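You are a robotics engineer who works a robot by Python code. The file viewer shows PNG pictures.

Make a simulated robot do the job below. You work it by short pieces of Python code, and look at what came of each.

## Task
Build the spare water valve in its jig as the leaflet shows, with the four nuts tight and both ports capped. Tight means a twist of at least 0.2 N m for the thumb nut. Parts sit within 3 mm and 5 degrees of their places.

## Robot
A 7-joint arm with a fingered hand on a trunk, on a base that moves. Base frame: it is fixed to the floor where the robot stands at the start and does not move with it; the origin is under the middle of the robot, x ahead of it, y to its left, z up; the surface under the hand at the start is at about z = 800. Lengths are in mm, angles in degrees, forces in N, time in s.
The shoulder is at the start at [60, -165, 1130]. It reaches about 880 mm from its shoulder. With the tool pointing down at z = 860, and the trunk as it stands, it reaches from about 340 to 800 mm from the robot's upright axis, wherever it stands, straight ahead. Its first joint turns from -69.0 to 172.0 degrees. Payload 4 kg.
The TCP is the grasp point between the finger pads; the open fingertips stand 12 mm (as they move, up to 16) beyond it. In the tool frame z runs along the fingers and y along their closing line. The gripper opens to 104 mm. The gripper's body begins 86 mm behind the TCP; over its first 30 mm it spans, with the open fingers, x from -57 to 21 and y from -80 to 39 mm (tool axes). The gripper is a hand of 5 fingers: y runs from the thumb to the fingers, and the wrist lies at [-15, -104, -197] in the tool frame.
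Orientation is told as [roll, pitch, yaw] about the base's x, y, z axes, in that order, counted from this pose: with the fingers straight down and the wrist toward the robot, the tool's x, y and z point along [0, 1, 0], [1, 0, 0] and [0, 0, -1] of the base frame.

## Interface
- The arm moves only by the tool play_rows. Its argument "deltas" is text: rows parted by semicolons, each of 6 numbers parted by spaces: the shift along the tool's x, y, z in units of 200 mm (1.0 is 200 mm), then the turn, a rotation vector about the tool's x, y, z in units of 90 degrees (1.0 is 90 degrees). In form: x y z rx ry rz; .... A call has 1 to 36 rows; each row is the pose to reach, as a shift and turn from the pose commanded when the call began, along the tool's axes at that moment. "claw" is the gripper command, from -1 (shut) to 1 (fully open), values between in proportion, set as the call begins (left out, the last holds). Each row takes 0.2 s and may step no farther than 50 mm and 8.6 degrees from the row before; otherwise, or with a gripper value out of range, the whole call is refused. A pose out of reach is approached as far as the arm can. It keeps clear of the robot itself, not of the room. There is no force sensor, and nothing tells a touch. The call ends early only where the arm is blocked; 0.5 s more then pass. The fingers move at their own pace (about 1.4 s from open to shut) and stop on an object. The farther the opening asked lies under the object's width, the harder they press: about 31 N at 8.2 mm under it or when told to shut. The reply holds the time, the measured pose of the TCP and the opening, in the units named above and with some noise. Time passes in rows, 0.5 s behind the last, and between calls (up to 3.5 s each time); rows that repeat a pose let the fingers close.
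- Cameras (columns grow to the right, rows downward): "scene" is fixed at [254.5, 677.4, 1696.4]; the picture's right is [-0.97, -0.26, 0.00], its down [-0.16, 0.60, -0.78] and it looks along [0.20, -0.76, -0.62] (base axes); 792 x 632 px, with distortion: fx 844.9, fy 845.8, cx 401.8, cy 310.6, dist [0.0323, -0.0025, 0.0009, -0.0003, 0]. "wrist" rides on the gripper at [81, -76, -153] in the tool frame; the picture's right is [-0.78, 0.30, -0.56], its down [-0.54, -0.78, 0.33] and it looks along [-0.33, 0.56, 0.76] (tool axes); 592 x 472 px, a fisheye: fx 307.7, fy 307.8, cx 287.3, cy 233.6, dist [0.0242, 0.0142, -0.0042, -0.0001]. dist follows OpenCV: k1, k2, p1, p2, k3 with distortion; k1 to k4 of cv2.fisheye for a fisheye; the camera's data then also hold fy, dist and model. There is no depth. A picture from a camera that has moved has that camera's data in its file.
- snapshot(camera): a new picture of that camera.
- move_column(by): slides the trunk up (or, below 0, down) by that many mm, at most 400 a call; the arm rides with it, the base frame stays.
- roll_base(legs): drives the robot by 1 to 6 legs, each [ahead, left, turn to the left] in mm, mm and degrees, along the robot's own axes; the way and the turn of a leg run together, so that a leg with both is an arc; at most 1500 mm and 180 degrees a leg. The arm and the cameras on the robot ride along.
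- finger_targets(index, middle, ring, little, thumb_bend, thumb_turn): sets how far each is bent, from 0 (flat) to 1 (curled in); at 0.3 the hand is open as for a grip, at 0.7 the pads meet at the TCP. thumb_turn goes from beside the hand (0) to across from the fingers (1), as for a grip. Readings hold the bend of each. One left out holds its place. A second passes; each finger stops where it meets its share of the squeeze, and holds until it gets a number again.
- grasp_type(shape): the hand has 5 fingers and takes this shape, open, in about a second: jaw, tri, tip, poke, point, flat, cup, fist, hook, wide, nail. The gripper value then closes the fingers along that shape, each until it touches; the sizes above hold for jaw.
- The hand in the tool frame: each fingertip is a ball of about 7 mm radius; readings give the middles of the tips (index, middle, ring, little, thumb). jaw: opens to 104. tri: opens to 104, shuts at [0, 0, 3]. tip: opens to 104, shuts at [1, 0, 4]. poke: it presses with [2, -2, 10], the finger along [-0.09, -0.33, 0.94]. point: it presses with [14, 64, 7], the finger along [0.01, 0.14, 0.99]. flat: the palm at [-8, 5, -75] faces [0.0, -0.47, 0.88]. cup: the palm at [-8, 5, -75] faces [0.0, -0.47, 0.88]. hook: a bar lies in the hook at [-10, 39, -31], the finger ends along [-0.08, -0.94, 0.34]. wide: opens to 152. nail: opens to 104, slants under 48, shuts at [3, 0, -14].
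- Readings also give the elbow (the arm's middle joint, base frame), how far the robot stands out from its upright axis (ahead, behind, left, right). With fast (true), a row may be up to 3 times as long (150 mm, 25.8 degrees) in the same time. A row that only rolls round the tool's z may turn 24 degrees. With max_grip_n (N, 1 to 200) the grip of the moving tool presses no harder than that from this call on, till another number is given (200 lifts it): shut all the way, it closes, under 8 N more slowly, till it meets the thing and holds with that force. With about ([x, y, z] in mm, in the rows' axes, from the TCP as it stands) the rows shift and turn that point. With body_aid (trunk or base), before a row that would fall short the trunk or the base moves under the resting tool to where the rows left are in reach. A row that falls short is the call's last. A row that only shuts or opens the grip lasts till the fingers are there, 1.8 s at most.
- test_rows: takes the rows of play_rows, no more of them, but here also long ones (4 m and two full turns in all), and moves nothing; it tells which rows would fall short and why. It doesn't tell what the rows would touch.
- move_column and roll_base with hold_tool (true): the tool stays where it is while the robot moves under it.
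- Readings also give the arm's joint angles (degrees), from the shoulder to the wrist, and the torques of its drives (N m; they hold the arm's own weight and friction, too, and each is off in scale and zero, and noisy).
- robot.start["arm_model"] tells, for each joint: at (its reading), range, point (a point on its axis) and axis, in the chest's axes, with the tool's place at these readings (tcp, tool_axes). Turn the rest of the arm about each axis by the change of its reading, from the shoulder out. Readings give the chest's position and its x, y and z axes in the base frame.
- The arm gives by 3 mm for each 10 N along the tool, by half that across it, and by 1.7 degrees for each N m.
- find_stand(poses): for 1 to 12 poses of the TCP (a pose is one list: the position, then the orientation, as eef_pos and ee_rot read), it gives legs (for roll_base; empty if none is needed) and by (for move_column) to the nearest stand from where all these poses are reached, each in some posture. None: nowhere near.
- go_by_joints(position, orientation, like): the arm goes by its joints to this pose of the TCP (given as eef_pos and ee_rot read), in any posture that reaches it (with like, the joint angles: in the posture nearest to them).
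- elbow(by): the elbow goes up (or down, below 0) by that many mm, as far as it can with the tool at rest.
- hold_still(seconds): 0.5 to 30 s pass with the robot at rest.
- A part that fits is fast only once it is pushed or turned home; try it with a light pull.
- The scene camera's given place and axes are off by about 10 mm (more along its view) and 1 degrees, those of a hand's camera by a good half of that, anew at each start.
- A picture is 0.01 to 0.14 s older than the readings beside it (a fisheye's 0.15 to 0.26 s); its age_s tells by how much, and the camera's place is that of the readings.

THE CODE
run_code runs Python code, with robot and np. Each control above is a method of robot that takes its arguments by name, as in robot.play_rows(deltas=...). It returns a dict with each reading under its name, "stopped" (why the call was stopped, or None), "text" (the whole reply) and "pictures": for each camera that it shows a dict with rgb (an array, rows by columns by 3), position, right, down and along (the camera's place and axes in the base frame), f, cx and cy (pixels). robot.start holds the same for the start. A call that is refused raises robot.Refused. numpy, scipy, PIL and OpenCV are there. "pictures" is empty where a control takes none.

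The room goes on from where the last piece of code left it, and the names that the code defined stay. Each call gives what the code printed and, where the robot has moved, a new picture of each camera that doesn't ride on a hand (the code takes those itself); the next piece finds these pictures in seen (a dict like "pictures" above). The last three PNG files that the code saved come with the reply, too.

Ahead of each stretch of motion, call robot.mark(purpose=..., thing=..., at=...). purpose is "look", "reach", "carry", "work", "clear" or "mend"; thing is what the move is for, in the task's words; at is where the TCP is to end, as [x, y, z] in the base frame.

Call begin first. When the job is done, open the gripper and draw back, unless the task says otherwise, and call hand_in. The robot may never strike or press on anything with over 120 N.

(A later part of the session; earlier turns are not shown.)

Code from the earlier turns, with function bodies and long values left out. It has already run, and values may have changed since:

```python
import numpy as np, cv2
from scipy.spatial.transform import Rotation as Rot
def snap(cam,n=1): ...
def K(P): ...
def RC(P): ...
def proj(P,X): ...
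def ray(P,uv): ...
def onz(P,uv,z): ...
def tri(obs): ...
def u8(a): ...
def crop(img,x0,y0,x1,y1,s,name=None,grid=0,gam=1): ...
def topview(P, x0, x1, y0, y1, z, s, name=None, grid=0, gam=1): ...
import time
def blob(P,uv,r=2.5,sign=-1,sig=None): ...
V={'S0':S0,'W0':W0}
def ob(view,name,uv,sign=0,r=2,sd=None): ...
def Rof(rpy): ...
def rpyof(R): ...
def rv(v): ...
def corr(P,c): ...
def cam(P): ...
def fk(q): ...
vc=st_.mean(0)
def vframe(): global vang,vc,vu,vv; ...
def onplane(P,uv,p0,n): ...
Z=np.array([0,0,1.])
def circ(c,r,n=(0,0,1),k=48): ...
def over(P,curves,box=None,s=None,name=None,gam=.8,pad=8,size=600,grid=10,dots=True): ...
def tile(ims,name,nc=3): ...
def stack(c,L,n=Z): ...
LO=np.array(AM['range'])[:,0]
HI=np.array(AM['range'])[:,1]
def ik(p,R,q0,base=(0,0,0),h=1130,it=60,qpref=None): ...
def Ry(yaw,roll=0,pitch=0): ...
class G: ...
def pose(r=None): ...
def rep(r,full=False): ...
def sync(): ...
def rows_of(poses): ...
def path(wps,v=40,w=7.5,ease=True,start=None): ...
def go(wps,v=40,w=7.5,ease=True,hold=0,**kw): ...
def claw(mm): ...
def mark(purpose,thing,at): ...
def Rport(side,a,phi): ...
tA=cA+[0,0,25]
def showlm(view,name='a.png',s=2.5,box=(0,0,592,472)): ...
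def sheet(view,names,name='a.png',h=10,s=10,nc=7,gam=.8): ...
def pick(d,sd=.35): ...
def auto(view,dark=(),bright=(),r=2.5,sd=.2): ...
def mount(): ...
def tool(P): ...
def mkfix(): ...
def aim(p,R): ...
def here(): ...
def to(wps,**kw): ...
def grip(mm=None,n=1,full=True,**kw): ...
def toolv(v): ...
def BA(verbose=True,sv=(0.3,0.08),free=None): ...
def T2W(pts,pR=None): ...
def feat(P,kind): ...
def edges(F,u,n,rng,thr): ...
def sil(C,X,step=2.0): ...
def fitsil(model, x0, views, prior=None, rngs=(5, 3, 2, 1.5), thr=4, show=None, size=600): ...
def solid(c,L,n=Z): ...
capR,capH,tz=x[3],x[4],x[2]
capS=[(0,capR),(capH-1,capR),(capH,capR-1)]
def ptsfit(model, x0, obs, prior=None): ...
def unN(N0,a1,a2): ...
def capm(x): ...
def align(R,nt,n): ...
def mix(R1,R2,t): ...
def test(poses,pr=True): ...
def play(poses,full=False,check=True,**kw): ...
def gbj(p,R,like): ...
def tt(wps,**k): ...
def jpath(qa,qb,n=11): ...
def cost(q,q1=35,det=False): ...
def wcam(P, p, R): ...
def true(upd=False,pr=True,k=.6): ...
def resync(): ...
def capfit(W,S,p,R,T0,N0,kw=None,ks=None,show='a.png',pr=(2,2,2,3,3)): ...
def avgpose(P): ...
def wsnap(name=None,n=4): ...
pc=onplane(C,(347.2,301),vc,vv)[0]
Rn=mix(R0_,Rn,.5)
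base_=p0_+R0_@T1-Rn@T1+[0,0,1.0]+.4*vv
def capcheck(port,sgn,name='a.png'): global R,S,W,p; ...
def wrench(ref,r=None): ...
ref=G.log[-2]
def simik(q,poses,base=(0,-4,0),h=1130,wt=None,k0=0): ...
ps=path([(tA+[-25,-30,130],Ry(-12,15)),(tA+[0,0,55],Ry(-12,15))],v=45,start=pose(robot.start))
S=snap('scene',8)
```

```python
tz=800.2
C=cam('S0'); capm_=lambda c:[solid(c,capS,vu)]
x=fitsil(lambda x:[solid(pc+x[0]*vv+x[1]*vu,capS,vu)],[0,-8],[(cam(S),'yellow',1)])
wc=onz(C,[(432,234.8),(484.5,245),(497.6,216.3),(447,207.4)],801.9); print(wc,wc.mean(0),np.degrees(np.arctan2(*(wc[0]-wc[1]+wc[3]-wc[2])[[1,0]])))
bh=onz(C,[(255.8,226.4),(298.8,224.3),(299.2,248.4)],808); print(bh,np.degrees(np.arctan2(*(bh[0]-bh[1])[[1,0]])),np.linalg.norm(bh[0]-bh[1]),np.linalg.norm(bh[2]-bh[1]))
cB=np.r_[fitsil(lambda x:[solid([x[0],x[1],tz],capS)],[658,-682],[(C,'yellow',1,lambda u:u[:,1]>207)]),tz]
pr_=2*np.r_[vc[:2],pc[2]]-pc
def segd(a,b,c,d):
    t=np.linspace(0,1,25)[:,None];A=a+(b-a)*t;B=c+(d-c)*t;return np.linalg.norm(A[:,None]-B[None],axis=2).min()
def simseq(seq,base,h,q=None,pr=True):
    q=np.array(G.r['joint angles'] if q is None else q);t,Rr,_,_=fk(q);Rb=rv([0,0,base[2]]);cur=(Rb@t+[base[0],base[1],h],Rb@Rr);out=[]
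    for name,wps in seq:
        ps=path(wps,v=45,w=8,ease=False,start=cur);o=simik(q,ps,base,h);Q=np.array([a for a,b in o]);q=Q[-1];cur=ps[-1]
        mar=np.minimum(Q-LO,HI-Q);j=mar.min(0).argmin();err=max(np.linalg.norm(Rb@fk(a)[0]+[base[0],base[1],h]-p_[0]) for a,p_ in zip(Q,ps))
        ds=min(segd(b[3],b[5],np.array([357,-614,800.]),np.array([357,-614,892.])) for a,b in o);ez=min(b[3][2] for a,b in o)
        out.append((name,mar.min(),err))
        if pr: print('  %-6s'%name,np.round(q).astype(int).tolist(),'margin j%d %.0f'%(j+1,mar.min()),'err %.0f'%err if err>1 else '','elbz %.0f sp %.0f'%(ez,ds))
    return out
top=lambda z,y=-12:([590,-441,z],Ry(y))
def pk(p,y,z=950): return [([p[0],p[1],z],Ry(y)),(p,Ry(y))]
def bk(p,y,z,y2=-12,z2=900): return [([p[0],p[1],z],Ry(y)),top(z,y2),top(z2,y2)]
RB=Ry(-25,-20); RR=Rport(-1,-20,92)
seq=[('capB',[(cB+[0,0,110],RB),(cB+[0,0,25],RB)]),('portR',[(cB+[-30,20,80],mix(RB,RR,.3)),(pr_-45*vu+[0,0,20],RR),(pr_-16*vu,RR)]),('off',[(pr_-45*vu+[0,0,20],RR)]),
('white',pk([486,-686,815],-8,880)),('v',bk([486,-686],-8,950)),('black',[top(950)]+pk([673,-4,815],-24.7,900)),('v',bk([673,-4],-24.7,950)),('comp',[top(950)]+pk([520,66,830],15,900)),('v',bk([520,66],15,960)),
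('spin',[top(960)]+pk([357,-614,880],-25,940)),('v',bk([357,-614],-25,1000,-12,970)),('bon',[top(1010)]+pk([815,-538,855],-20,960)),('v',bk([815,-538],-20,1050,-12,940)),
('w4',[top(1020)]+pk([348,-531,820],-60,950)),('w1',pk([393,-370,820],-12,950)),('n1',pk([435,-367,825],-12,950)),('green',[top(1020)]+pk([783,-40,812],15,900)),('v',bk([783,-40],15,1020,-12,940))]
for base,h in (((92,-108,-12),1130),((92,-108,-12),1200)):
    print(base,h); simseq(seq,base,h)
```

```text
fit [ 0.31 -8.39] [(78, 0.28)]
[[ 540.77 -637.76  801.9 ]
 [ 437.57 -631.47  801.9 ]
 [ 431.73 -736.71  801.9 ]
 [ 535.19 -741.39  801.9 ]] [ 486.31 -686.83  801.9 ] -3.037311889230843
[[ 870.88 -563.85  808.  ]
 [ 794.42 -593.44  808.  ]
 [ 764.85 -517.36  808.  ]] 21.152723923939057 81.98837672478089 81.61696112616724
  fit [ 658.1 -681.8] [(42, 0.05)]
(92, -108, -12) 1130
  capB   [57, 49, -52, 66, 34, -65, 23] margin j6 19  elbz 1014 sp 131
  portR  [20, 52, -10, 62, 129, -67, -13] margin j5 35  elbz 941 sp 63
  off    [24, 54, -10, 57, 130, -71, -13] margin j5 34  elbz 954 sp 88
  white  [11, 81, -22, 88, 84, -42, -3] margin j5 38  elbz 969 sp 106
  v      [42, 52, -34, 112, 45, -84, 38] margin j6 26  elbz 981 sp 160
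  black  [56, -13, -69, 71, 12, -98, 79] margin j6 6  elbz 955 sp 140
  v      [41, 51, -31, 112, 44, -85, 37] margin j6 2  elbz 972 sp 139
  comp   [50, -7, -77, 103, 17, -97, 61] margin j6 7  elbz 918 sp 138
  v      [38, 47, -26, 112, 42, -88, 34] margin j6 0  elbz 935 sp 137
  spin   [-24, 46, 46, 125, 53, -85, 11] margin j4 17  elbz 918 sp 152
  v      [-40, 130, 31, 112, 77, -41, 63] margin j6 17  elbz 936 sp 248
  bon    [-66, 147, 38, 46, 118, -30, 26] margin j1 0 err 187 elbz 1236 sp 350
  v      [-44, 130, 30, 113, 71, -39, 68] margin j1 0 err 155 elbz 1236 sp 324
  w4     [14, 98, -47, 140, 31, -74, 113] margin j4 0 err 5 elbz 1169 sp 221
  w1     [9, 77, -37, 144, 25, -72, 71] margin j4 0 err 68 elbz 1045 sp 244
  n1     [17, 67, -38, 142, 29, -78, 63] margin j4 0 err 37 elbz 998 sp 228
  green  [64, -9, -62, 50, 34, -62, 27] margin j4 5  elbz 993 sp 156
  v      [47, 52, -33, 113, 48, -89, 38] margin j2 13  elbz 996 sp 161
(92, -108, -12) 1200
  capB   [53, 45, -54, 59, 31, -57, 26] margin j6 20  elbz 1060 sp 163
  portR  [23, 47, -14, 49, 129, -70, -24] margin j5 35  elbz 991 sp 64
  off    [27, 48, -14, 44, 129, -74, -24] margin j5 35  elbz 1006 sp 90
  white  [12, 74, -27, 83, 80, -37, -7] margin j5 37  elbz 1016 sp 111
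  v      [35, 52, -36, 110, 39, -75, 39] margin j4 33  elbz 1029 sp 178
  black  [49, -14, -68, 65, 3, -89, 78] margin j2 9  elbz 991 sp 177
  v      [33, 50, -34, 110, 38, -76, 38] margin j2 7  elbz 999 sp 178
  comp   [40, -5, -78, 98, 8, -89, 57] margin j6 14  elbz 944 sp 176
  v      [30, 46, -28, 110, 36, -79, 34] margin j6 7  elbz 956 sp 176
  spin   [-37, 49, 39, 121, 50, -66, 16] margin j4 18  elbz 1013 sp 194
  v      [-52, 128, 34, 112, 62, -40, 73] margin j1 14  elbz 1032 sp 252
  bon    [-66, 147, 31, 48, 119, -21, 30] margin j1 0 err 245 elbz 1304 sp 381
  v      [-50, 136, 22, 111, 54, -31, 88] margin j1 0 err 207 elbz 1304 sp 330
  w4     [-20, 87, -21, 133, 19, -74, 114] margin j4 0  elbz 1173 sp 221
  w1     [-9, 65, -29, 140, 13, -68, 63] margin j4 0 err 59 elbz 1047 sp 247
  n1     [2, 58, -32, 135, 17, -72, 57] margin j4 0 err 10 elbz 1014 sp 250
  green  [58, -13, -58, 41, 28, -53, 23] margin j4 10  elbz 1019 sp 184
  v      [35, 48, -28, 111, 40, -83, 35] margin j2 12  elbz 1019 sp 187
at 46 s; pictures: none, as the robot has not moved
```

```python
seq=seq[:13]+[('w4',[top(1020)]+pk([348,-531,820],-65,930)),('v',bk([348,-531],-65,930,-40,920)),('w2',pk([371,-416,820],-65,930)),('w1',pk([393,-370,820],-65,900)),('n1',pk([435,-367,825],-12,930)),('v',bk([435,-367],-12,950,-12,930)),('n4',pk([393,-570,825],-25,930)),('v',bk([393,-570],-25,950,-12,930)),('green',[top(1020)]+pk([783,-40,812],15,900)),('v',bk([783,-40],15,1020,-12,940))]
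t0=time.time()
for xy in ((92,-108),(70,-150),(110,-70)):
  for hd in (-12,-20):
    for h in (1150,1230):
        o=simseq(seq,(*xy,hd),h,pr=False); print(xy,hd,h,[(i,n,int(e)) for i,(n,m,e) in enumerate(o) if e>2])
print(time.time()-t0)
```

```text
(92, -108) -12 1150 [(11, 'bon', 202), (12, 'v', 168), (15, 'w2', 44), (16, 'w1', 22), (17, 'n1', 34), (18, 'v', 23), (20, 'v', 2), (21, 'green', 379), (22, 'v', 354)]
(92, -108) -12 1230 [(11, 'bon', 272), (12, 'v', 232), (13, 'w4', 17), (15, 'w2', 91), (16, 'w1', 118), (17, 'n1', 84), (18, 'v', 9), (20, 'v', 4), (21, 'green', 434), (22, 'v', 402)]
(92, -108) -20 1150 [(6, 'v', 13), (11, 'bon', 271), (12, 'v', 245), (15, 'w2', 23), (16, 'w1', 47), (17, 'n1', 20), (18, 'v', 3), (21, 'green', 441), (22, 'v', 418)]
(92, -108) -20 1230 [(5, 'black', 11), (6, 'v', 11), (11, 'bon', 329), (12, 'v', 296), (13, 'w4', 57), (14, 'v', 27), (15, 'w2', 101), (16, 'w1', 137), (17, 'n1', 112), (18, 'v', 15), (19, 'n4', 6), (20, 'v', 2), (21, 'green', 492), (22, 'v', 463)]
(70, -150) -12 1150 [(6, 'v', 4), (11, 'bon', 228), (12, 'v', 198), (13, 'w4', 8), (14, 'v', 7), (15, 'w2', 23), (16, 'w1', 52), (17, 'n1', 27), (18, 'v', 6), (21, 'green', 431), (22, 'v', 408)]
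(70, -150) -12 1230 [(5, 'black', 26), (6, 'v', 7), (11, 'bon', 292), (12, 'v', 255), (13, 'w4', 56), (14, 'v', 9), (15, 'w2', 114), (16, 'w1', 145), (17, 'n1', 116), (18, 'v', 19), (21, 'green', 482), (22, 'v', 453)]
(70, -150) -20 1150 [(5, 'black', 96), (6, 'v', 88), (11, 'bon', 974), (12, 'v', 1335), (13, 'w4', 1086), (14, 'v', 1095), (15, 'w2', 1059), (16, 'w1', 924), (17, 'n1', 952), (18, 'v', 1093), (19, 'n4', 1079), (20, 'v', 1093), (21, 'green', 1122), (22, 'v', 1112)]
(70, -150) -20 1230 [(5, 'black', 132), (6, 'v', 110), (11, 'bon', 874), (12, 'v', 909), (13, 'w4', 26), (14, 'v', 4), (15, 'w2', 43), (16, 'w1', 36), (17, 'n1', 2), (21, 'green', 207), (22, 'v', 239)]
(110, -70) -12 1150 [(11, 'bon', 189), (12, 'v', 150), (15, 'w2', 53), (16, 'w1', 41), (17, 'n1', 42), (18, 'v', 22), (20, 'v', 7), (21, 'green', 334), (22, 'v', 306)]
(110, -70) -12 1230 [(11, 'bon', 262), (12, 'v', 220), (15, 'w2', 77), (16, 'w1', 93), (17, 'n1', 56), (18, 'v', 8), (20, 'v', 6), (21, 'green', 393), (22, 'v', 358)]
(110, -70) -20 1150 [(11, 'bon', 255), (12, 'v', 226), (15, 'w2', 23), (16, 'w1', 16), (17, 'n1', 8), (18, 'v', 12), (20, 'v', 2), (21, 'green', 397), (22, 'v', 372)]
(110, -70) -20 1230 [(1, 'portR', 1208), (2, 'off', 1219), (3, 'white', 1264), (4, 'v', 1252), (5, 'black', 1124), (6, 'v', 1134), (7, 'comp', 1124), (8, 'v', 1134), (9, 'spin', 1125), (10, 'v', 1119), (11, 'bon', 1373), (12, 'v', 1364), (13, 'w4', 1116), (14, 'v', 1129), (15, 'w2', 1096), (16, 'w1', 976), (17, 'n1', 999), (18, 'v', 1127), (19, 'n4', 1119), (20, 'v', 1127), (21, 'green', 1128), (22, 'v', 1125)]
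20.34864115715027
at 46 s; pictures: none, as the robot has not moved
```

```python
mark('reach','right port cap',cB+[0,0,25])
r=robot.roll_base(legs=[[105,-92,-12]]); G.r=r; resync(); rep(r); print(r['robot x, y, heading'],r['chest position'],r['chest axes'],r['stands out'])
def getbase(r=None):
    r=r or G.r; A=np.array(r['chest axes']); c=r['chest position']; return (c[0],c[1],np.degrees(np.arctan2(A[0][1],A[0][0]))),c[2]
def sim(*wpss,pr=True):
    b,h=getbase(); return simseq([(str(i),w) for i,w in enumerate(wpss)],b,h,pr=pr)
RB=Ry(-25,-18); RR=Rport(-1,-18,95)
sim([(cB+[-10,40,130],RB),(cB+[0,0,25],RB)],[(cB+[-30,20,70],mix(RB,RR,.3)),(pr_-55*vu+[0,0,20],RR),(pr_-16*vu,RR)])
```

```text
t 48.1 pos [626.6, -515.7, 974.2] rot [-21.9, -0.2, -24.1] w 34.8 | meas-cmd [ 0.3 -0.6 -0.6] [-0.  -0.1  0. ] | q [68, 47, -52, 100, 34, -102, 36] 
[95.9, -103.2, -12.0] [97.1, -107.0, 1128.3] [[0.9781, -0.2083, -0.003], [0.2083, 0.9781, 0.0033], [0.0022, -0.0039, 1.0]] [668.0, 240.0, 240.0, 488.0]
  0      [56, 50, -51, 67, 36, -64, 23] margin j6 20  elbz 1012 sp 129
  1      [19, 52, -9, 61, 133, -67, -17] margin j5 31  elbz 934 sp 60
at 48 s; pictures: scene
```

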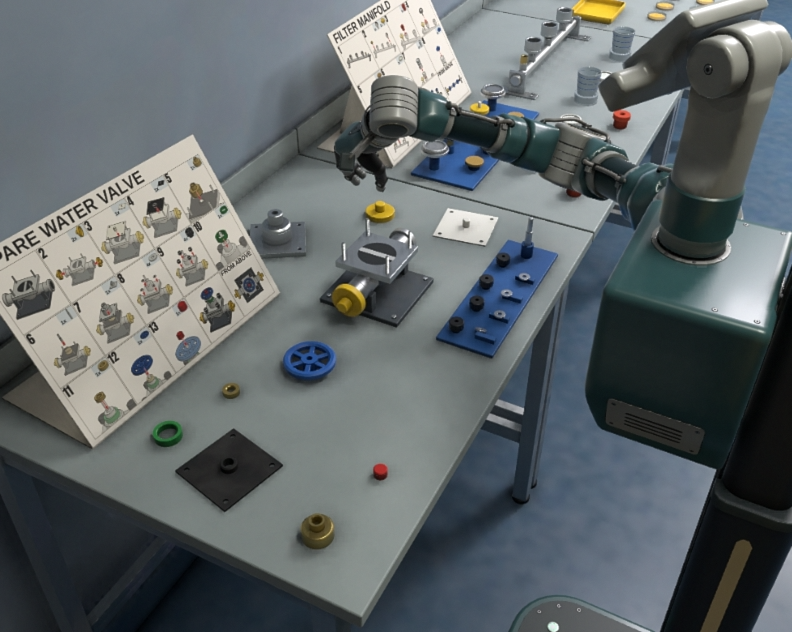

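```python
b,h=getbase()
for phi in (60,70,80):
  for hh in (h,h+70):
    RR=Rport(-1,-18,phi); print(phi,hh)
    simseq([('0',[(cB+[-10,40,130],RB),(cB+[0,0,25],RB)]),('1',[(cB+[-20,10,80],mix(RB,RR,.3)),(pr_-55*vu+[0,0,25],RR),(pr_-45*vu,RR),(pr_-14*vu,RR)])],b,hh)
```

```text
60 1128.3
  0      [56, 50, -51, 67, 36, -64, 23] margin j6 20  elbz 1012 sp 129
  1      [31, 53, -15, 58, 111, -80, 22] margin j6 29  elbz 958 sp 74
60 1198.3
  0      [52, 47, -53, 61, 33, -56, 25] margin j6 20  elbz 1059 sp 161
  1      [32, 48, -18, 47, 111, -79, 11] margin j6 30  elbz 1011 sp 89
70 1128.3
  0      [56, 50, -51, 67, 36, -64, 23] margin j6 20  elbz 1012 sp 129
  1      [26, 53, -13, 61, 117, -74, 12] margin j6 35  elbz 953 sp 70
70 1198.3
  0      [52, 47, -53, 61, 33, -56, 25] margin j6 20  elbz 1059 sp 161
  1      [28, 48, -17, 49, 117, -75, 1] margin j6 34  elbz 1004 sp 80
80 1128.3
  0      [56, 50, -51, 67, 36, -64, 23] margin j6 20  elbz 1012 sp 129
  1      [22, 53, -11, 62, 123, -70, 1] margin j6 39  elbz 946 sp 65
80 1198.3
  0      [52, 47, -53, 61, 33, -56, 25] margin j6 20  elbz 1059 sp 161
  1      [25, 48, -14, 50, 123, -72, -10] margin j6 37  elbz 996 sp 70
at 48 s; pictures: none, as the robot has not moved
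```

```python
def simelbow(q,by):
    q=np.array(q,float);t0_,R0_,pts,_=fk(q);z0=pts[3][2]
    for k in range(400):
        t,Rr,pts,ax=fk(q)
        if (pts[3][2]-z0)/by>=1: break
        J=np.vstack([np.cross(ax,t-pts).T/300,ax.T]);n=np.linalg.svd(J)[2][-1]
        dz=sum(n[i]*np.cross(ax[i],pts[3]-pts[i])[2] for i in range(3))
        qn=q+np.sign(dz*by)*n*1.0+np.degrees(np.linalg.pinv(J)@np.r_[(t0_-t)/300,Rot.from_matrix(R0_@Rr.T).as_rotvec()])
        if (qn<LO).any() or (qn>HI).any(): break
        q=qn
    return q
RR=Rport(-1,-18,72)
for by in (60,110):
    q=simelbow(G.r['joint angles'],by); print(by,np.round(q))
    simseq([('0',[(cB+[-10,40,130],RB),(cB+[0,0,25],RB)]),('1',[(cB+[-20,10,80],mix(RB,RR,.3)),(pr_-55*vu+[0,0,25],RR),(pr_-45*vu,RR),(pr_-14*vu,RR)]),
     ('2',[(pr_-45*vu+[0,0,15],RR),([500,-680,880],Ry(-5)),([486,-686,815],Ry(-5))]),('3',bk([486,-686],-5,950,-14))],b,h,q=q)
```

```text
60 [ 83.  52. -74. 100.  45. -94.  45.]
  0      [70, 54, -76, 67, 46, -58, 31] margin j6 27  elbz 1060 sp 157
  1      [37, 64, -45, 61, 144, -63, 1] margin j5 20  elbz 1011 sp 93
  2      [40, 86, -57, 88, 94, -36, -10] margin j5 22  elbz 1019 sp 118
  3      [55, 60, -52, 113, 50, -77, 49] margin j4 30  elbz 1036 sp 180
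110 [ 98.  53. -95. 100.  53. -87.  52.]
  0      [82, 54, -97, 67, 54, -52, 37] margin j6 34  elbz 1098 sp 180
  1      [50, 68, -68, 61, 158, -60, -6] margin j5 6  elbz 1042 sp 102
  2      [60, 87, -79, 88, 95, -35, -10] margin j5 8  elbz 1049 sp 128
  3      [70, 64, -72, 113, 53, -70, 54] margin j4 30  elbz 1081 sp 181
at 48 s; pictures: none, as the robot has not moved
```

```python
mark('reach','right port cap',cB+[0,0,25])
rep(robot.elbow(by=65)); print(G.r['elbow'])
to([(cB+[-10,40,130],RB),(cB+[0,0,50],RB)],v=40,hold=3,full=True); p,R=true(True)
W=wsnap('W7'); showlm('W7','a.png',2)
x=fitsil(lambda x:[solid([x[0],x[1],tz],capS)],cB[:2],[(cam(W),'yellow',1)],show='b.png')
```

```text
t 49.4 pos [626.6, -515.5, 974.5] rot [-22.0, -0.1, -24.1] w 34.8 | meas-cmd [ 0.3 -0.4 -0.3] [-0.1  0.1  0. ] | q [84, 52, -76, 100, 45, -94, 46] 
[281.9, -574.8, 1115.0]
t 52.2 pos [658.5, -683.4, 849.9] rot [-18.1, 0.2, -25.1] w 34.8 | meas-cmd [ 0.4 -1.6 -0.3] [-0.   0.2 -0.1] | q [71, 54, -74, 69, 46, -61, 30] 
   tips [[7.9, 22.8, 4.0], [-9.1, 22.7, 3.4], [-24.8, -7.2, -54.8], [-37.2, -7.8, -61.9], [0.1, -25.9, 2.4]] bend [0.57, 0.58, 0.95, 0.96, 0.56, 1.0] tq [16.42, 3.76, 7.32, 1.71, -0.67, 0.22, 0.02]
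  true [ 657.8 -683.   850.1] [-18.1   0.2 -25.1] defl [-0.3 -1.2 -0.1] [ 0.   0.2 -0.1]
  fit [ 657.25 -681.59] [(79, 0.41)]
at 52 s; pictures: scene, a.png, b.png
```

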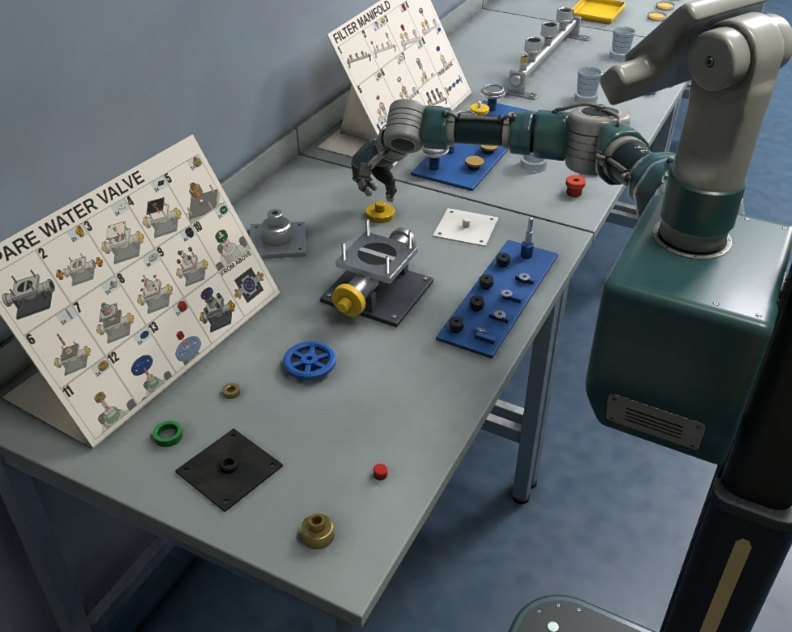

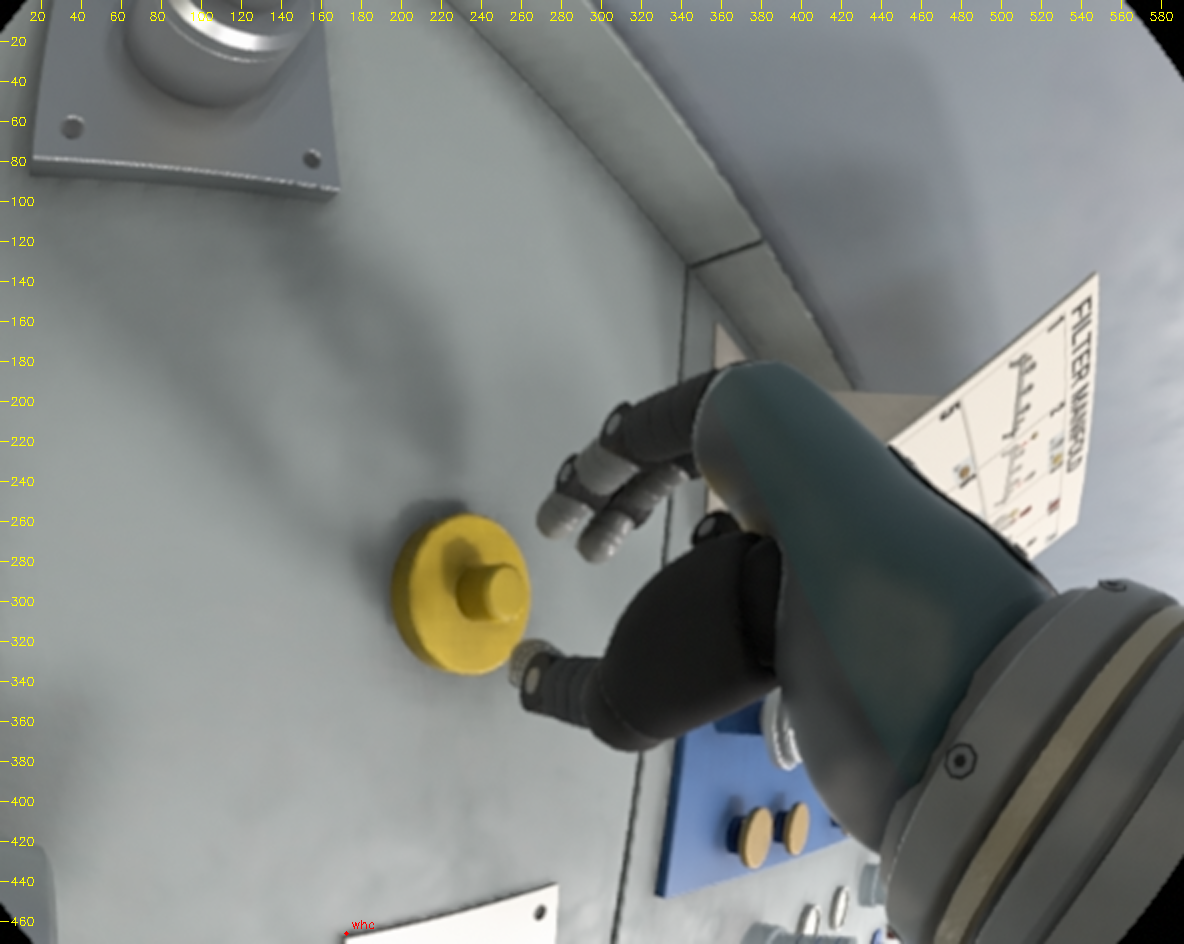

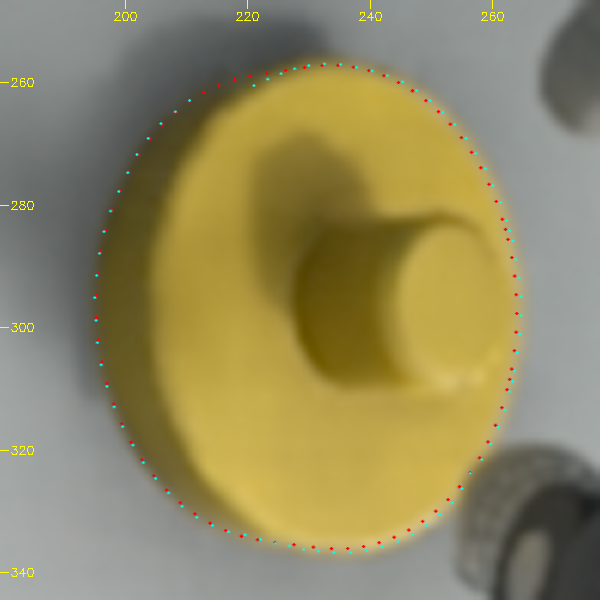

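```python
RB=Ry(-25,-16); cB=np.array([657.6,-681.7,tz])
gB=cB+[0,0,21.9]-RB@[0,0,3.6]; print(gB)
mark('reach','right port cap',gB)
to([(gB,RB)],v=10,hold=3); p,R=true(True)
r=grip(11.5,n=1,max_grip_n=7); p,R=true(True)
W=wsnap(); crop(W['rgb'],200,230,340,370,4,'b.png',10,.7)
ft=np.array(r['fingertips'])
if 11<ft[0,1]<19 and 11<ft[1,1]<19 and -19<ft[4,1]<-10:
    x=fitsil(lambda x:[solid([x[0],x[1],tz],capS)],cB[:2],[(wcam(W,p,R),'yellow',1)])
    capT=R.T@(np.r_[x,tz]-p); capN=R.T@Z; print(capT,capN)
    mark('carry','right port cap',pr_-25*vu)
    p0_,R0_=here(); e=aim(p0_+[-10,4,45],R0_)
    play([(G.cp,G.cR)]*2+path([aim(p0_+[0,0,12],R0_),e],v=20)+[e]*2,True,max_grip_n=12); p,R=true(True)
    W=wsnap(); S=snap('scene',8)
    T1,N1=capfit(W,S,p,R,capT,capN); print(T1,N1)
```

```text
[ 658.02 -680.8   825.56]
t 53.8 pos [657.4, -679.6, 827.1] rot [-16.0, 0.0, -25.0] w 34.9 | meas-cmd [-0.8  0.5  1.5] [ 0.   0.1 -0.1] | q [70, 55, -77, 68, 48, -58, 32] 
  true [ 657.8 -678.9  826.8] [-16.   0. -25.] defl [-0.2  1.9  1.3] [ 0.  0. -0.]
t 55.1 pos [658.3, -679.3, 826.2] rot [-16.1, 0.1, -25.0] w 20.2 | meas-cmd [0.1 0.8 0.6] [-0.   0.3 -0.1] | q [70, 55, -77, 68, 48, -58, 32] 
   tips [[8.4, 15.4, 3.0], [-8.0, 15.0, 2.9], [-25.1, -5.9, -62.1], [-35.8, -8.0, -68.5], [1.0, -14.6, 2.1]] bend [0.65, 0.64, 1.0, 1.0, 0.62, 1.0] tq [16.22, 4.71, 7.11, 1.21, -0.51, 0.34, 0.0]
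  true [ 657.3 -679.3  826.3] [-16.    0.1 -25.1] defl [-0.6  0.3 -0. ] [ 0.   0.1 -0.1]
  fit [ 657.75 -681.66] [(63, 0.37)]
[ 5.37  1.48 25.62] [-0.28 -0.   -0.96]
t 56.9 pos [646.9, -675.1, 871.7] rot [-16.1, 0.1, -25.1] w 16.4 | meas-cmd [-1.3  1.   1.1] [-0.   0.3 -0.2] | q [73, 58, -75, 74, 49, -63, 31] 
   tips [[7.7, 14.0, 4.3], [-9.4, 14.9, 3.3], [-24.3, -4.8, -65.4], [-37.6, -6.7, -69.8], [0.0, -13.4, 1.9]] bend [0.65, 0.65, 1.0, 1.0, 0.64, 1.0] tq [16.2, 4.06, 7.8, 0.79, -0.54, 0.39, 0.03]
  true [ 647.1 -674.7  871.7] [-16.    0.1 -25.1] defl [-0.4  0.8  0.4] [ 0. -0. -0.]
  fit [-0.23 -0.95 -1.34 -1.69  0.43] [(62, 0.11), (66, 0.47)]
[ 5.14  0.53 24.28] [-0.25  0.01 -0.97]
at 57 s; pictures: scene, b.png, a.png
```

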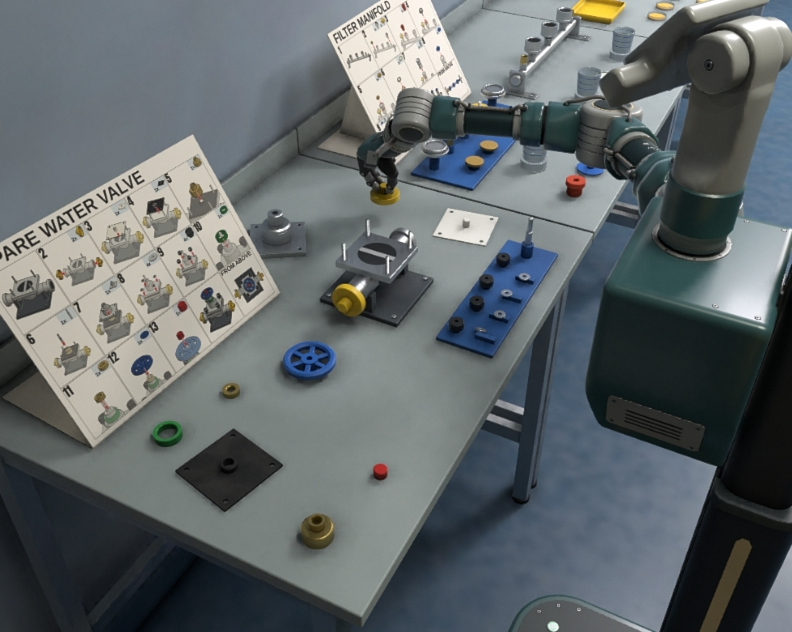

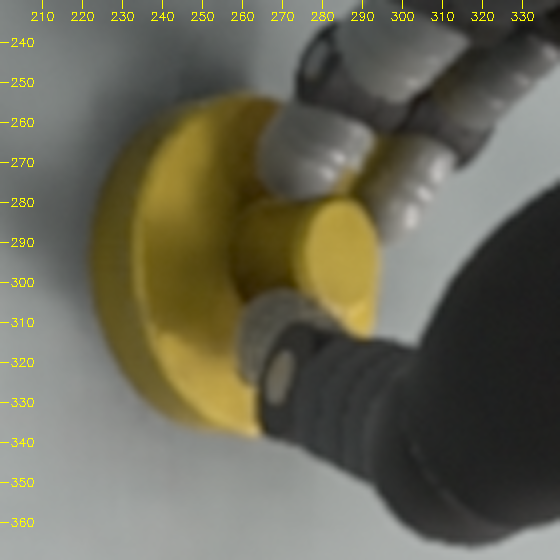

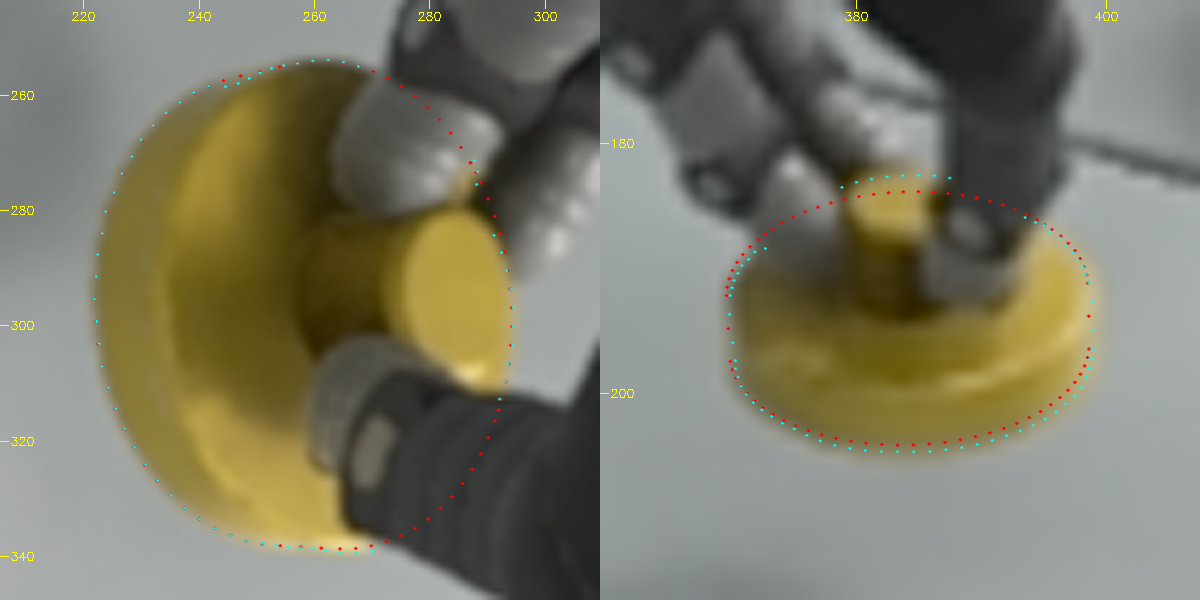

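```python
capR=28.2; capS=[(0,capR),(capH-1,capR),(capH,capR-1)]
T1,N1=capfit(W,None,p,R,capT,capN,show=None,pr=(1,1,.5,2,2)); print(T1,N1)
RR=align(Rport(-1,-16,78),N1,-vu); pre=pr_-16*vu-RR@T1; print(pre,rpyof(RR))
p,R=here()
wps=[(p*.5+pre*.5+[0,0,22],mix(R,RR,.55)),(pre-10*vu+[0,0,20],RR),(pre,RR)]
o=sim(wps,[(pre+30*vu,RR)])
if min(a[1] for a in o)>3:
    mark('carry','right port cap',pre)
    to(wps,v=20,w=7,hold=3,full=True); p,R=true(); print(G.r['elbow'])
    capT,capN=T1,N1
    capcheck(pr_,-1); V['W8']=W; showlm('W8','b.png',2)
```

```text
fit [-0.82 -0.35 -0.02 -1.47  0.34] [(62, 0.11)]
[ 4.54  1.13 25.6 ] [-0.25  0.   -0.97]
[ 559.68 -582.83  853.36] [ 75.41  12.   -12.18]
  0      [37, 63, -46, 53, 152, -67, -10] margin j5 12  elbz 1008 sp 99
  1      [34, 64, -46, 61, 153, -61, -9] margin j5 11  elbz 1009 sp 85
t 60.8 pos [559.4, -582.2, 852.6] rot [75.4, 12.2, -12.1] w 16.3 | meas-cmd [-1.2  1.7  0.2] [ 0.1  0.4 -0.1] | q [32, 61, -36, 55, 144, -68, -6] 
   tips [[7.7, 14.0, 4.3], [-9.4, 14.9, 3.3], [-24.3, -4.8, -65.4], [-37.6, -6.7, -69.8], [-0.2, -13.0, 2.2]] bend [0.65, 0.64, 1.0, 1.0, 0.64, 1.0] tq [11.96, 13.58, 6.57, 3.0, 1.07, -0.23, -0.09]
  true [ 560.2 -582.3  853. ] [ 75.4  12.1 -12.1] defl [ 0.5  0.6 -0.3] [0.  0.1 0.1]
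[162.8, -584.4, 995.7]
  fit [ 0.03 -0.25  0.29 -1.27  0.38] [(59, 0.14)]
inhand [ 4.57  0.88 25.89] [-0.23  0.01 -0.97] rim v,u,z 0.1 15.1 -0.3 tilt 0.7 1.2
at 61 s; pictures: scene, a.png, b.png
```

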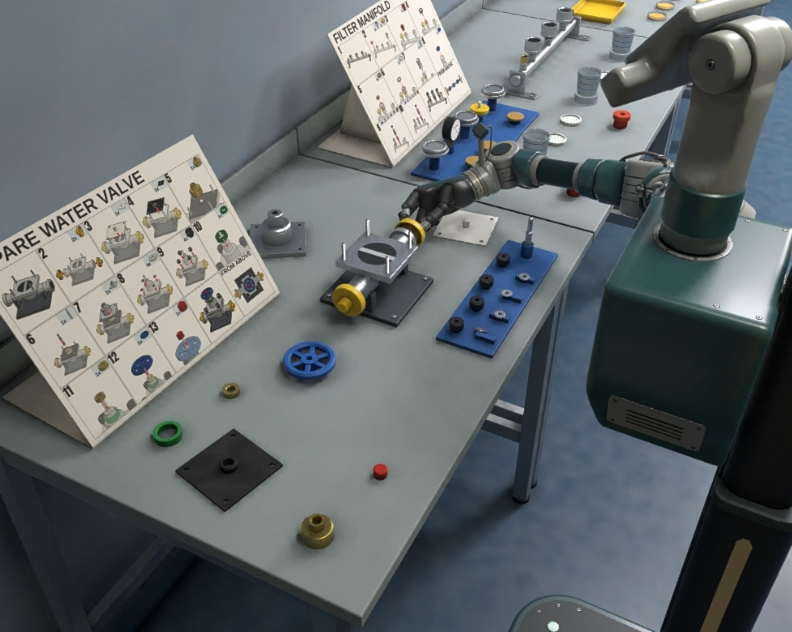

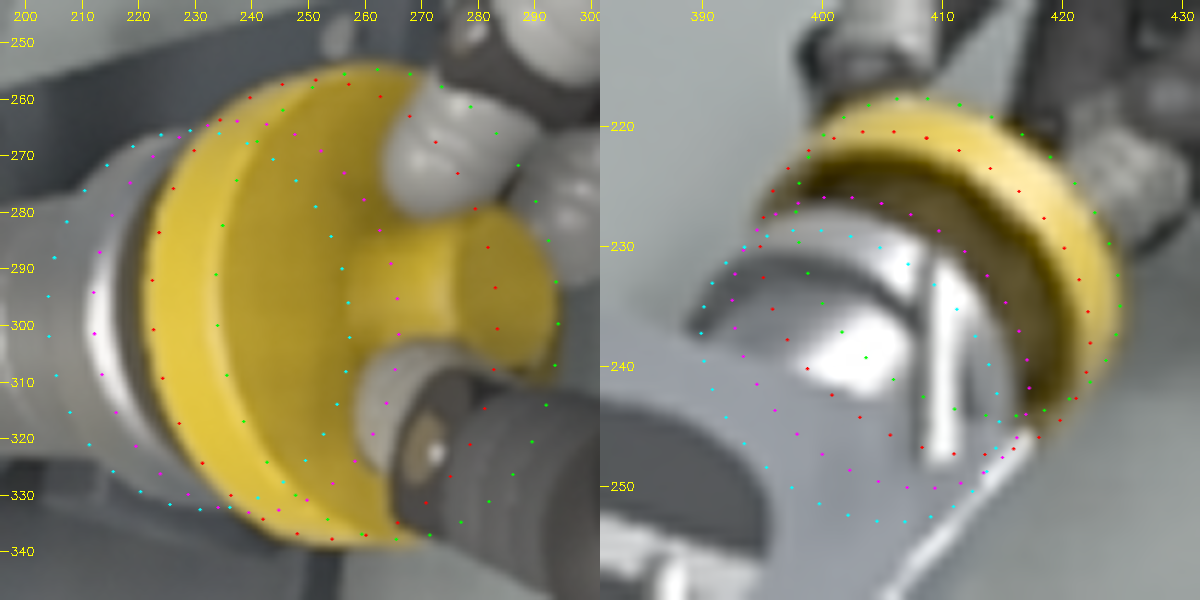

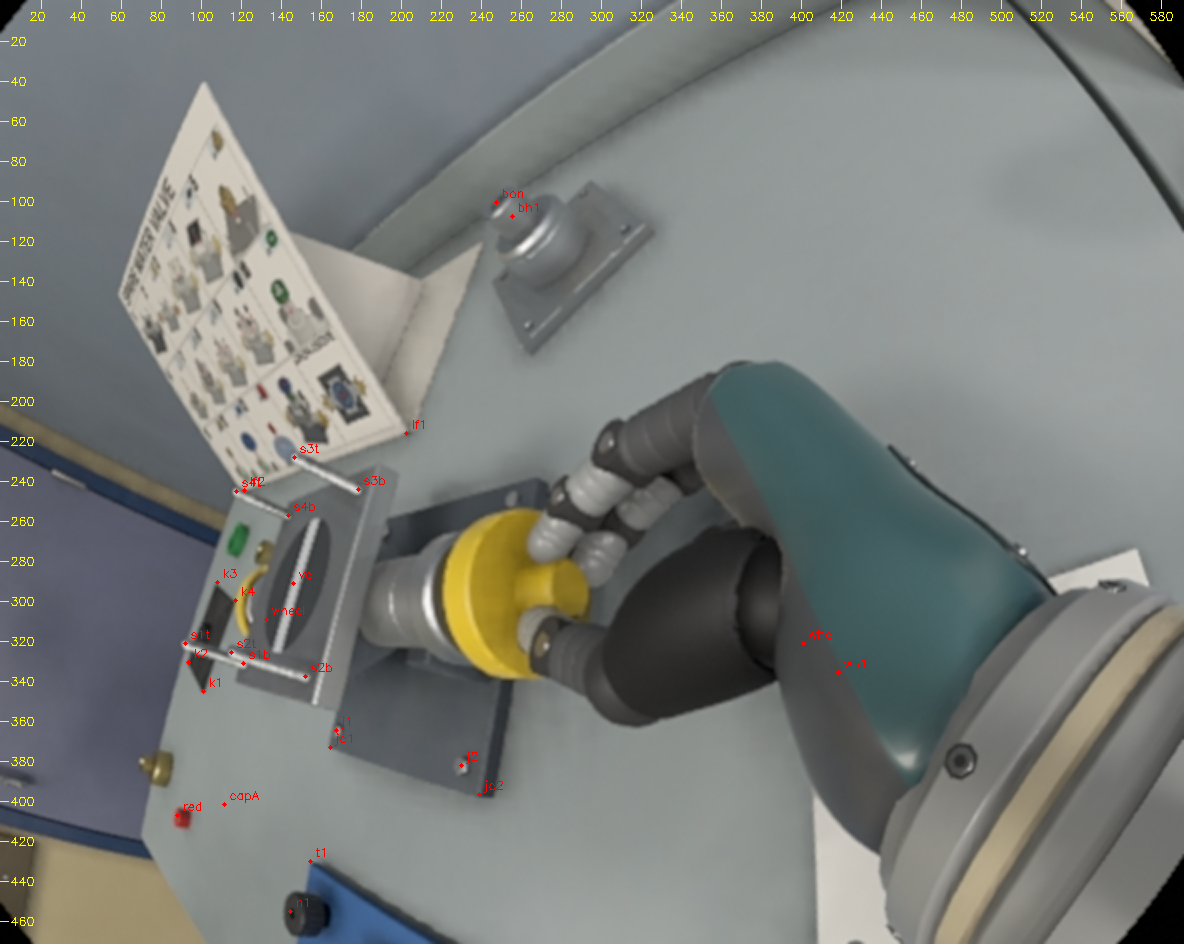

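```python
p0_,R0_=here(); Rn=R0_
base_=p0_-.5*vv+[0,0,.3]
mark('work','right port cap',base_+24*vu)
to([(base_+11*vu,Rn)],v=6,ease=False); ref=G.log[-1]
to([(base_+24.5*vu,Rn)],v=3,hold=2,full=True); true(); print(wrench(ref),G.r['elbow']); capcheck(pr_,-1)
```

```text
t 61.6 pos [562.3, -571.7, 853.7] rot [75.4, 12.2, -12.1] w 16.4 | meas-cmd [-0.1  1.3  1. ] [ 0.1  0.4 -0.1] | q [31, 62, -35, 58, 145, -66, -6] 
t 63.6 pos [564.6, -560.4, 854.6] rot [75.3, 12.1, -12.2] w 16.6 | meas-cmd [-0.6 -0.6  1.9] [-0.   0.3 -0.1] | q [29, 62, -35, 61, 145, -63, -5] 
   tips [[8.5, 14.0, 4.7], [-9.4, 14.9, 3.3], [-24.3, -4.8, -65.4], [-37.6, -6.7, -69.8], [-0.2, -13.0, 2.2]] bend [0.65, 0.65, 1.0, 1.0, 0.64, 1.0] tq [11.05, 14.11, 6.82, 3.71, 1.16, -0.58, -0.06]
  true [ 564.4 -559.6  854.7] [ 75.3  12.1 -12.2] defl [ 0.2 -0.8  1.1] [-0.1  0.1 -0. ]
(array([-0.4,  1.9,  0.9]), array([-0.03, -0.02,  0.04])) [151.0, -589.1, 996.4]
  fit [ 0.05  0.15 -0.32 -0.61 -0.27] [(58, 0.13)]
inhand [ 4.6   1.28 25.29] [-0.24 -0.   -0.97] rim v,u,z 0.0 -7.4 1.4 tilt -0.1 0.8
at 64 s; pictures: scene, a.png
```

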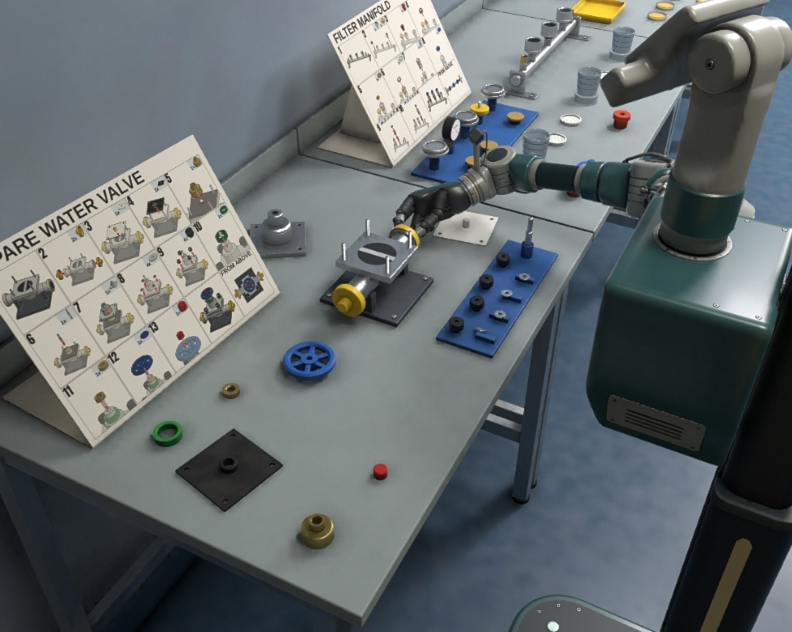

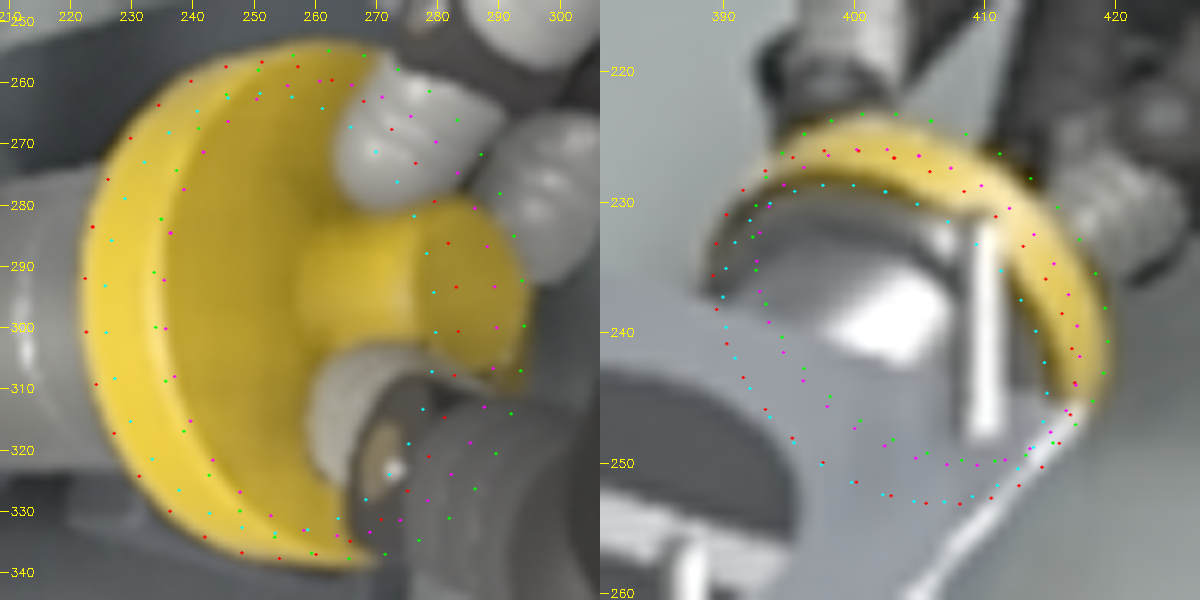

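```python
to([(base_+31.5*vu,Rn)],v=2.5,hold=1); true(); print(wrench(ref)); capcheck(pr_,-1,'b.png'); S1=S
to([(base_+19*vu,Rn)],v=4,hold=2); true(); print(wrench(ref)); capcheck(pr_,-1,'a.png')
```

```text
t 64.9 pos [566.0, -557.0, 852.7] rot [75.2, 12.1, -12.5] w 17.7 | meas-cmd [-0.6 -4.  -0. ] [-0.1  0.3 -0.4] | q [29, 62, -35, 63, 145, -62, -4] 
  true [ 565.6 -556.6  853.2] [ 75.2  12.1 -12.5] defl [-0.1 -4.7 -0.4] [-0.2  0.1 -0.3]
(array([1.1, 9. , 1.7]), array([-0.03, -0.04,  0.06]))
  fit [ 0.1   0.24 -1.37  0.02  0.11] [(59, 0.14)]
inhand [ 4.64  1.37 24.23] [-0.25  0.01 -0.97] rim v,u,z 0.8 -9.6 0.2 tilt -0.2 0.1
t 66.4 pos [564.1, -560.4, 852.8] rot [75.4, 12.1, -11.9] w 15.7 | meas-cmd [0.  4.8 0.1] [0.  0.3 0.1] | q [30, 62, -35, 60, 144, -64, -5] 
  true [ 564.4 -560.1  852.8] [ 75.5  12.1 -11.9] defl [ 1.3  4.  -0.9] [0.  0.  0.3]
(array([-0.4, -5.4,  1.5]), array([-0.02, -0.04,  0.08]))
  fit [ 0.56 -0.05  0.07 -0.38  0.03] [(58, 0.14)]
inhand [ 5.1   1.08 25.67] [-0.24  0.   -0.97] rim v,u,z -0.1 -7.4 -0.1 tilt 0.4 0.3
at 66 s; pictures: scene, b.png, a.png
```

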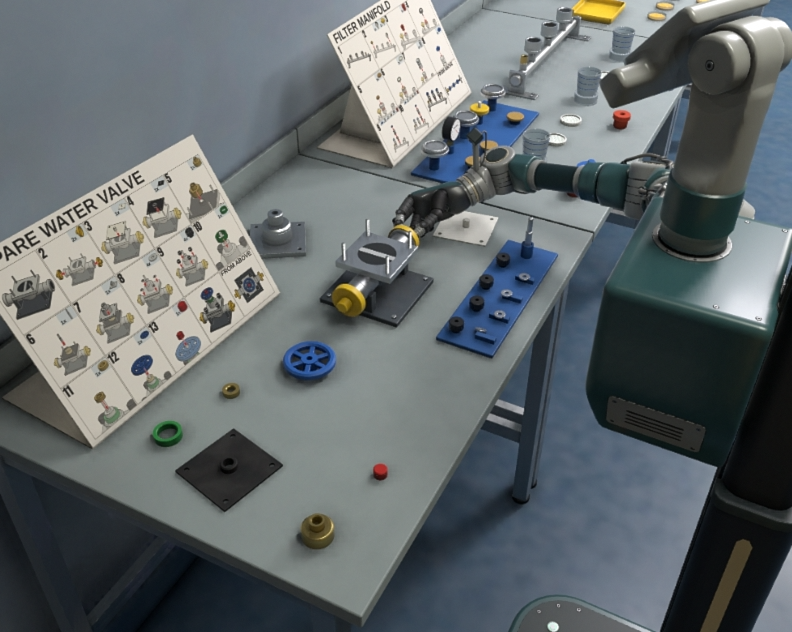

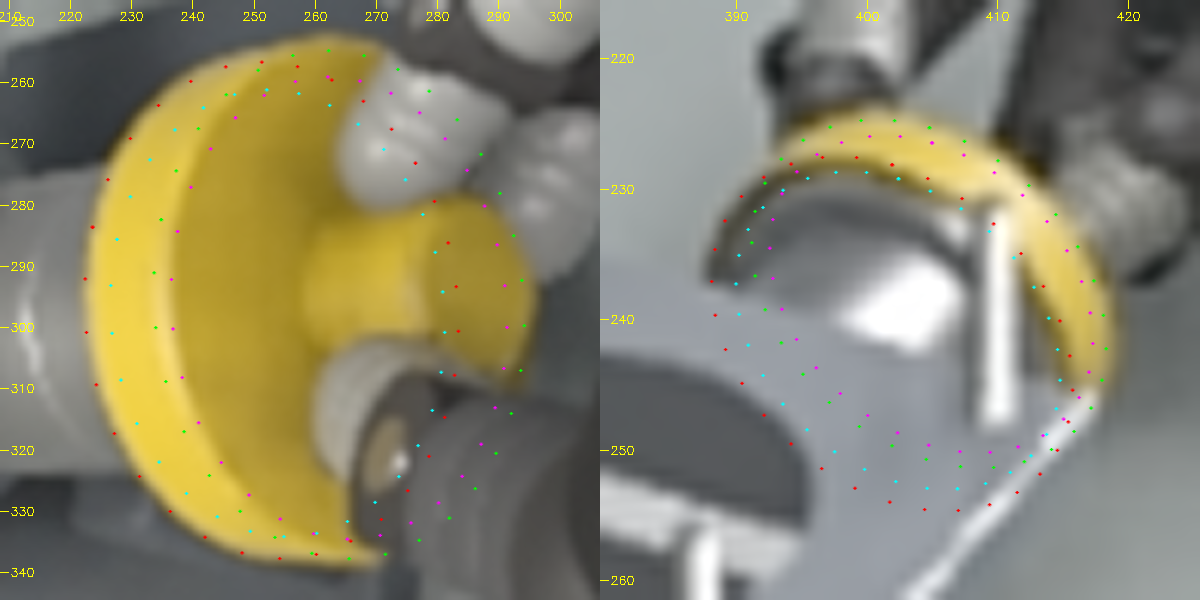

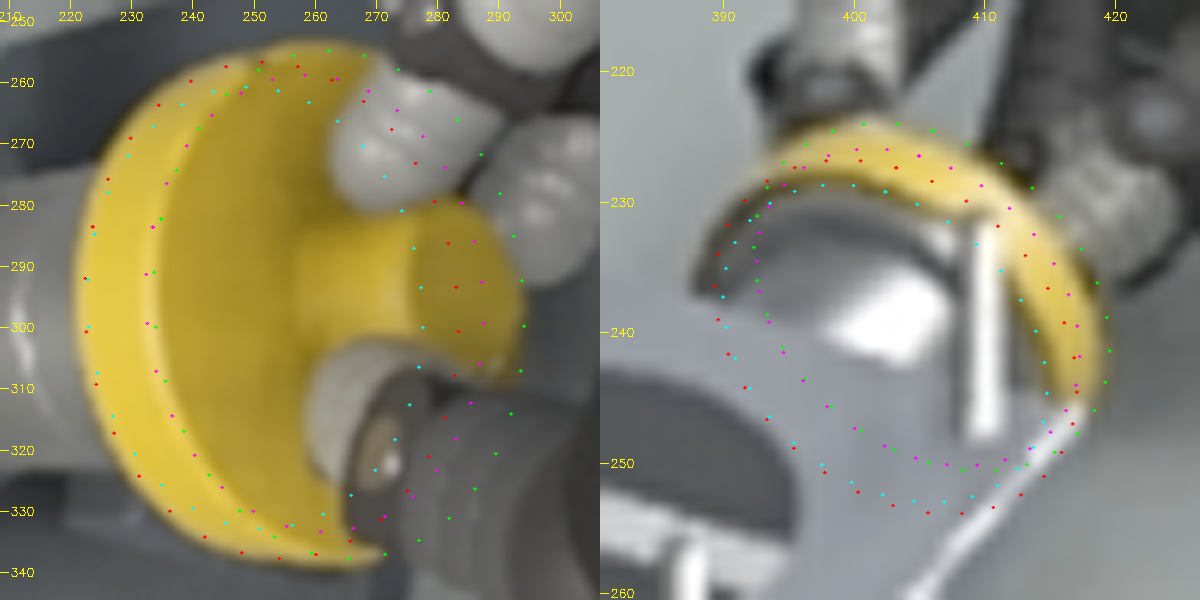

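```python
mark('clear','right port cap',base_+[0,0,10])
to([(base_+23.5*vu,Rn)],claw=claw(30),hold=2)
wp=np.array([486.3,-686.8,802]); RW=Ry(-3)
wps=[(base_+2*vu+[0,0,4],Rn),(base_-22*vu+[-10,0,35],mix(Rn,RW,.2)),(wp+[10,15,75],mix(Rn,RW,.85)),(wp+[0,0,42],RW)]
o=sim(wps)
mark('reach','white diaphragm',wp+[0,0,12])
to(wps,v=28,w=7.5,hold=3,full=True); p,R=true(True)
W=wsnap('W9'); showlm('W9','a.png',2)
S=snap('scene',8)
crop(V['W8']['rgb'],80,205,220,365,7,'b.png',10,.8);
```

```text
t 67.5 pos [563.6, -560.2, 853.3] rot [75.3, 12.0, -12.2] w 29.1 | meas-cmd [-1.4  0.6  0.6] [-0.1  0.2 -0.1] | q [29, 62, -34, 61, 144, -63, -4] 
  0      [32, 87, -45, 88, 95, -41, -12] margin j5 21  elbz 1002 sp 107
t 70.8 pos [487.9, -686.8, 844.7] rot [0.1, -0.4, -2.8] w 30.0 | meas-cmd [0.7 1.1 1.6] [ 0.1 -0.2  0. ] | q [30, 87, -42, 89, 95, -41, -12] 
   tips [[8.4, 21.7, 2.8], [-8.3, 22.6, 4.6], [-24.8, -7.0, -55.7], [-36.4, -7.7, -61.8], [0.4, -23.3, 2.8]] bend [0.59, 0.58, 0.95, 0.96, 0.59, 1.0] tq [8.91, 14.44, 8.32, 0.16, 0.19, 0.56, -0.01]
  true [ 487.7 -686.9  845. ] [ 0.2 -0.4 -2.8] defl [ 1.4 -0.1  1. ] [ 0.1 -0.4  0.2]
at 71 s; pictures: scene, a.png, b.png
```

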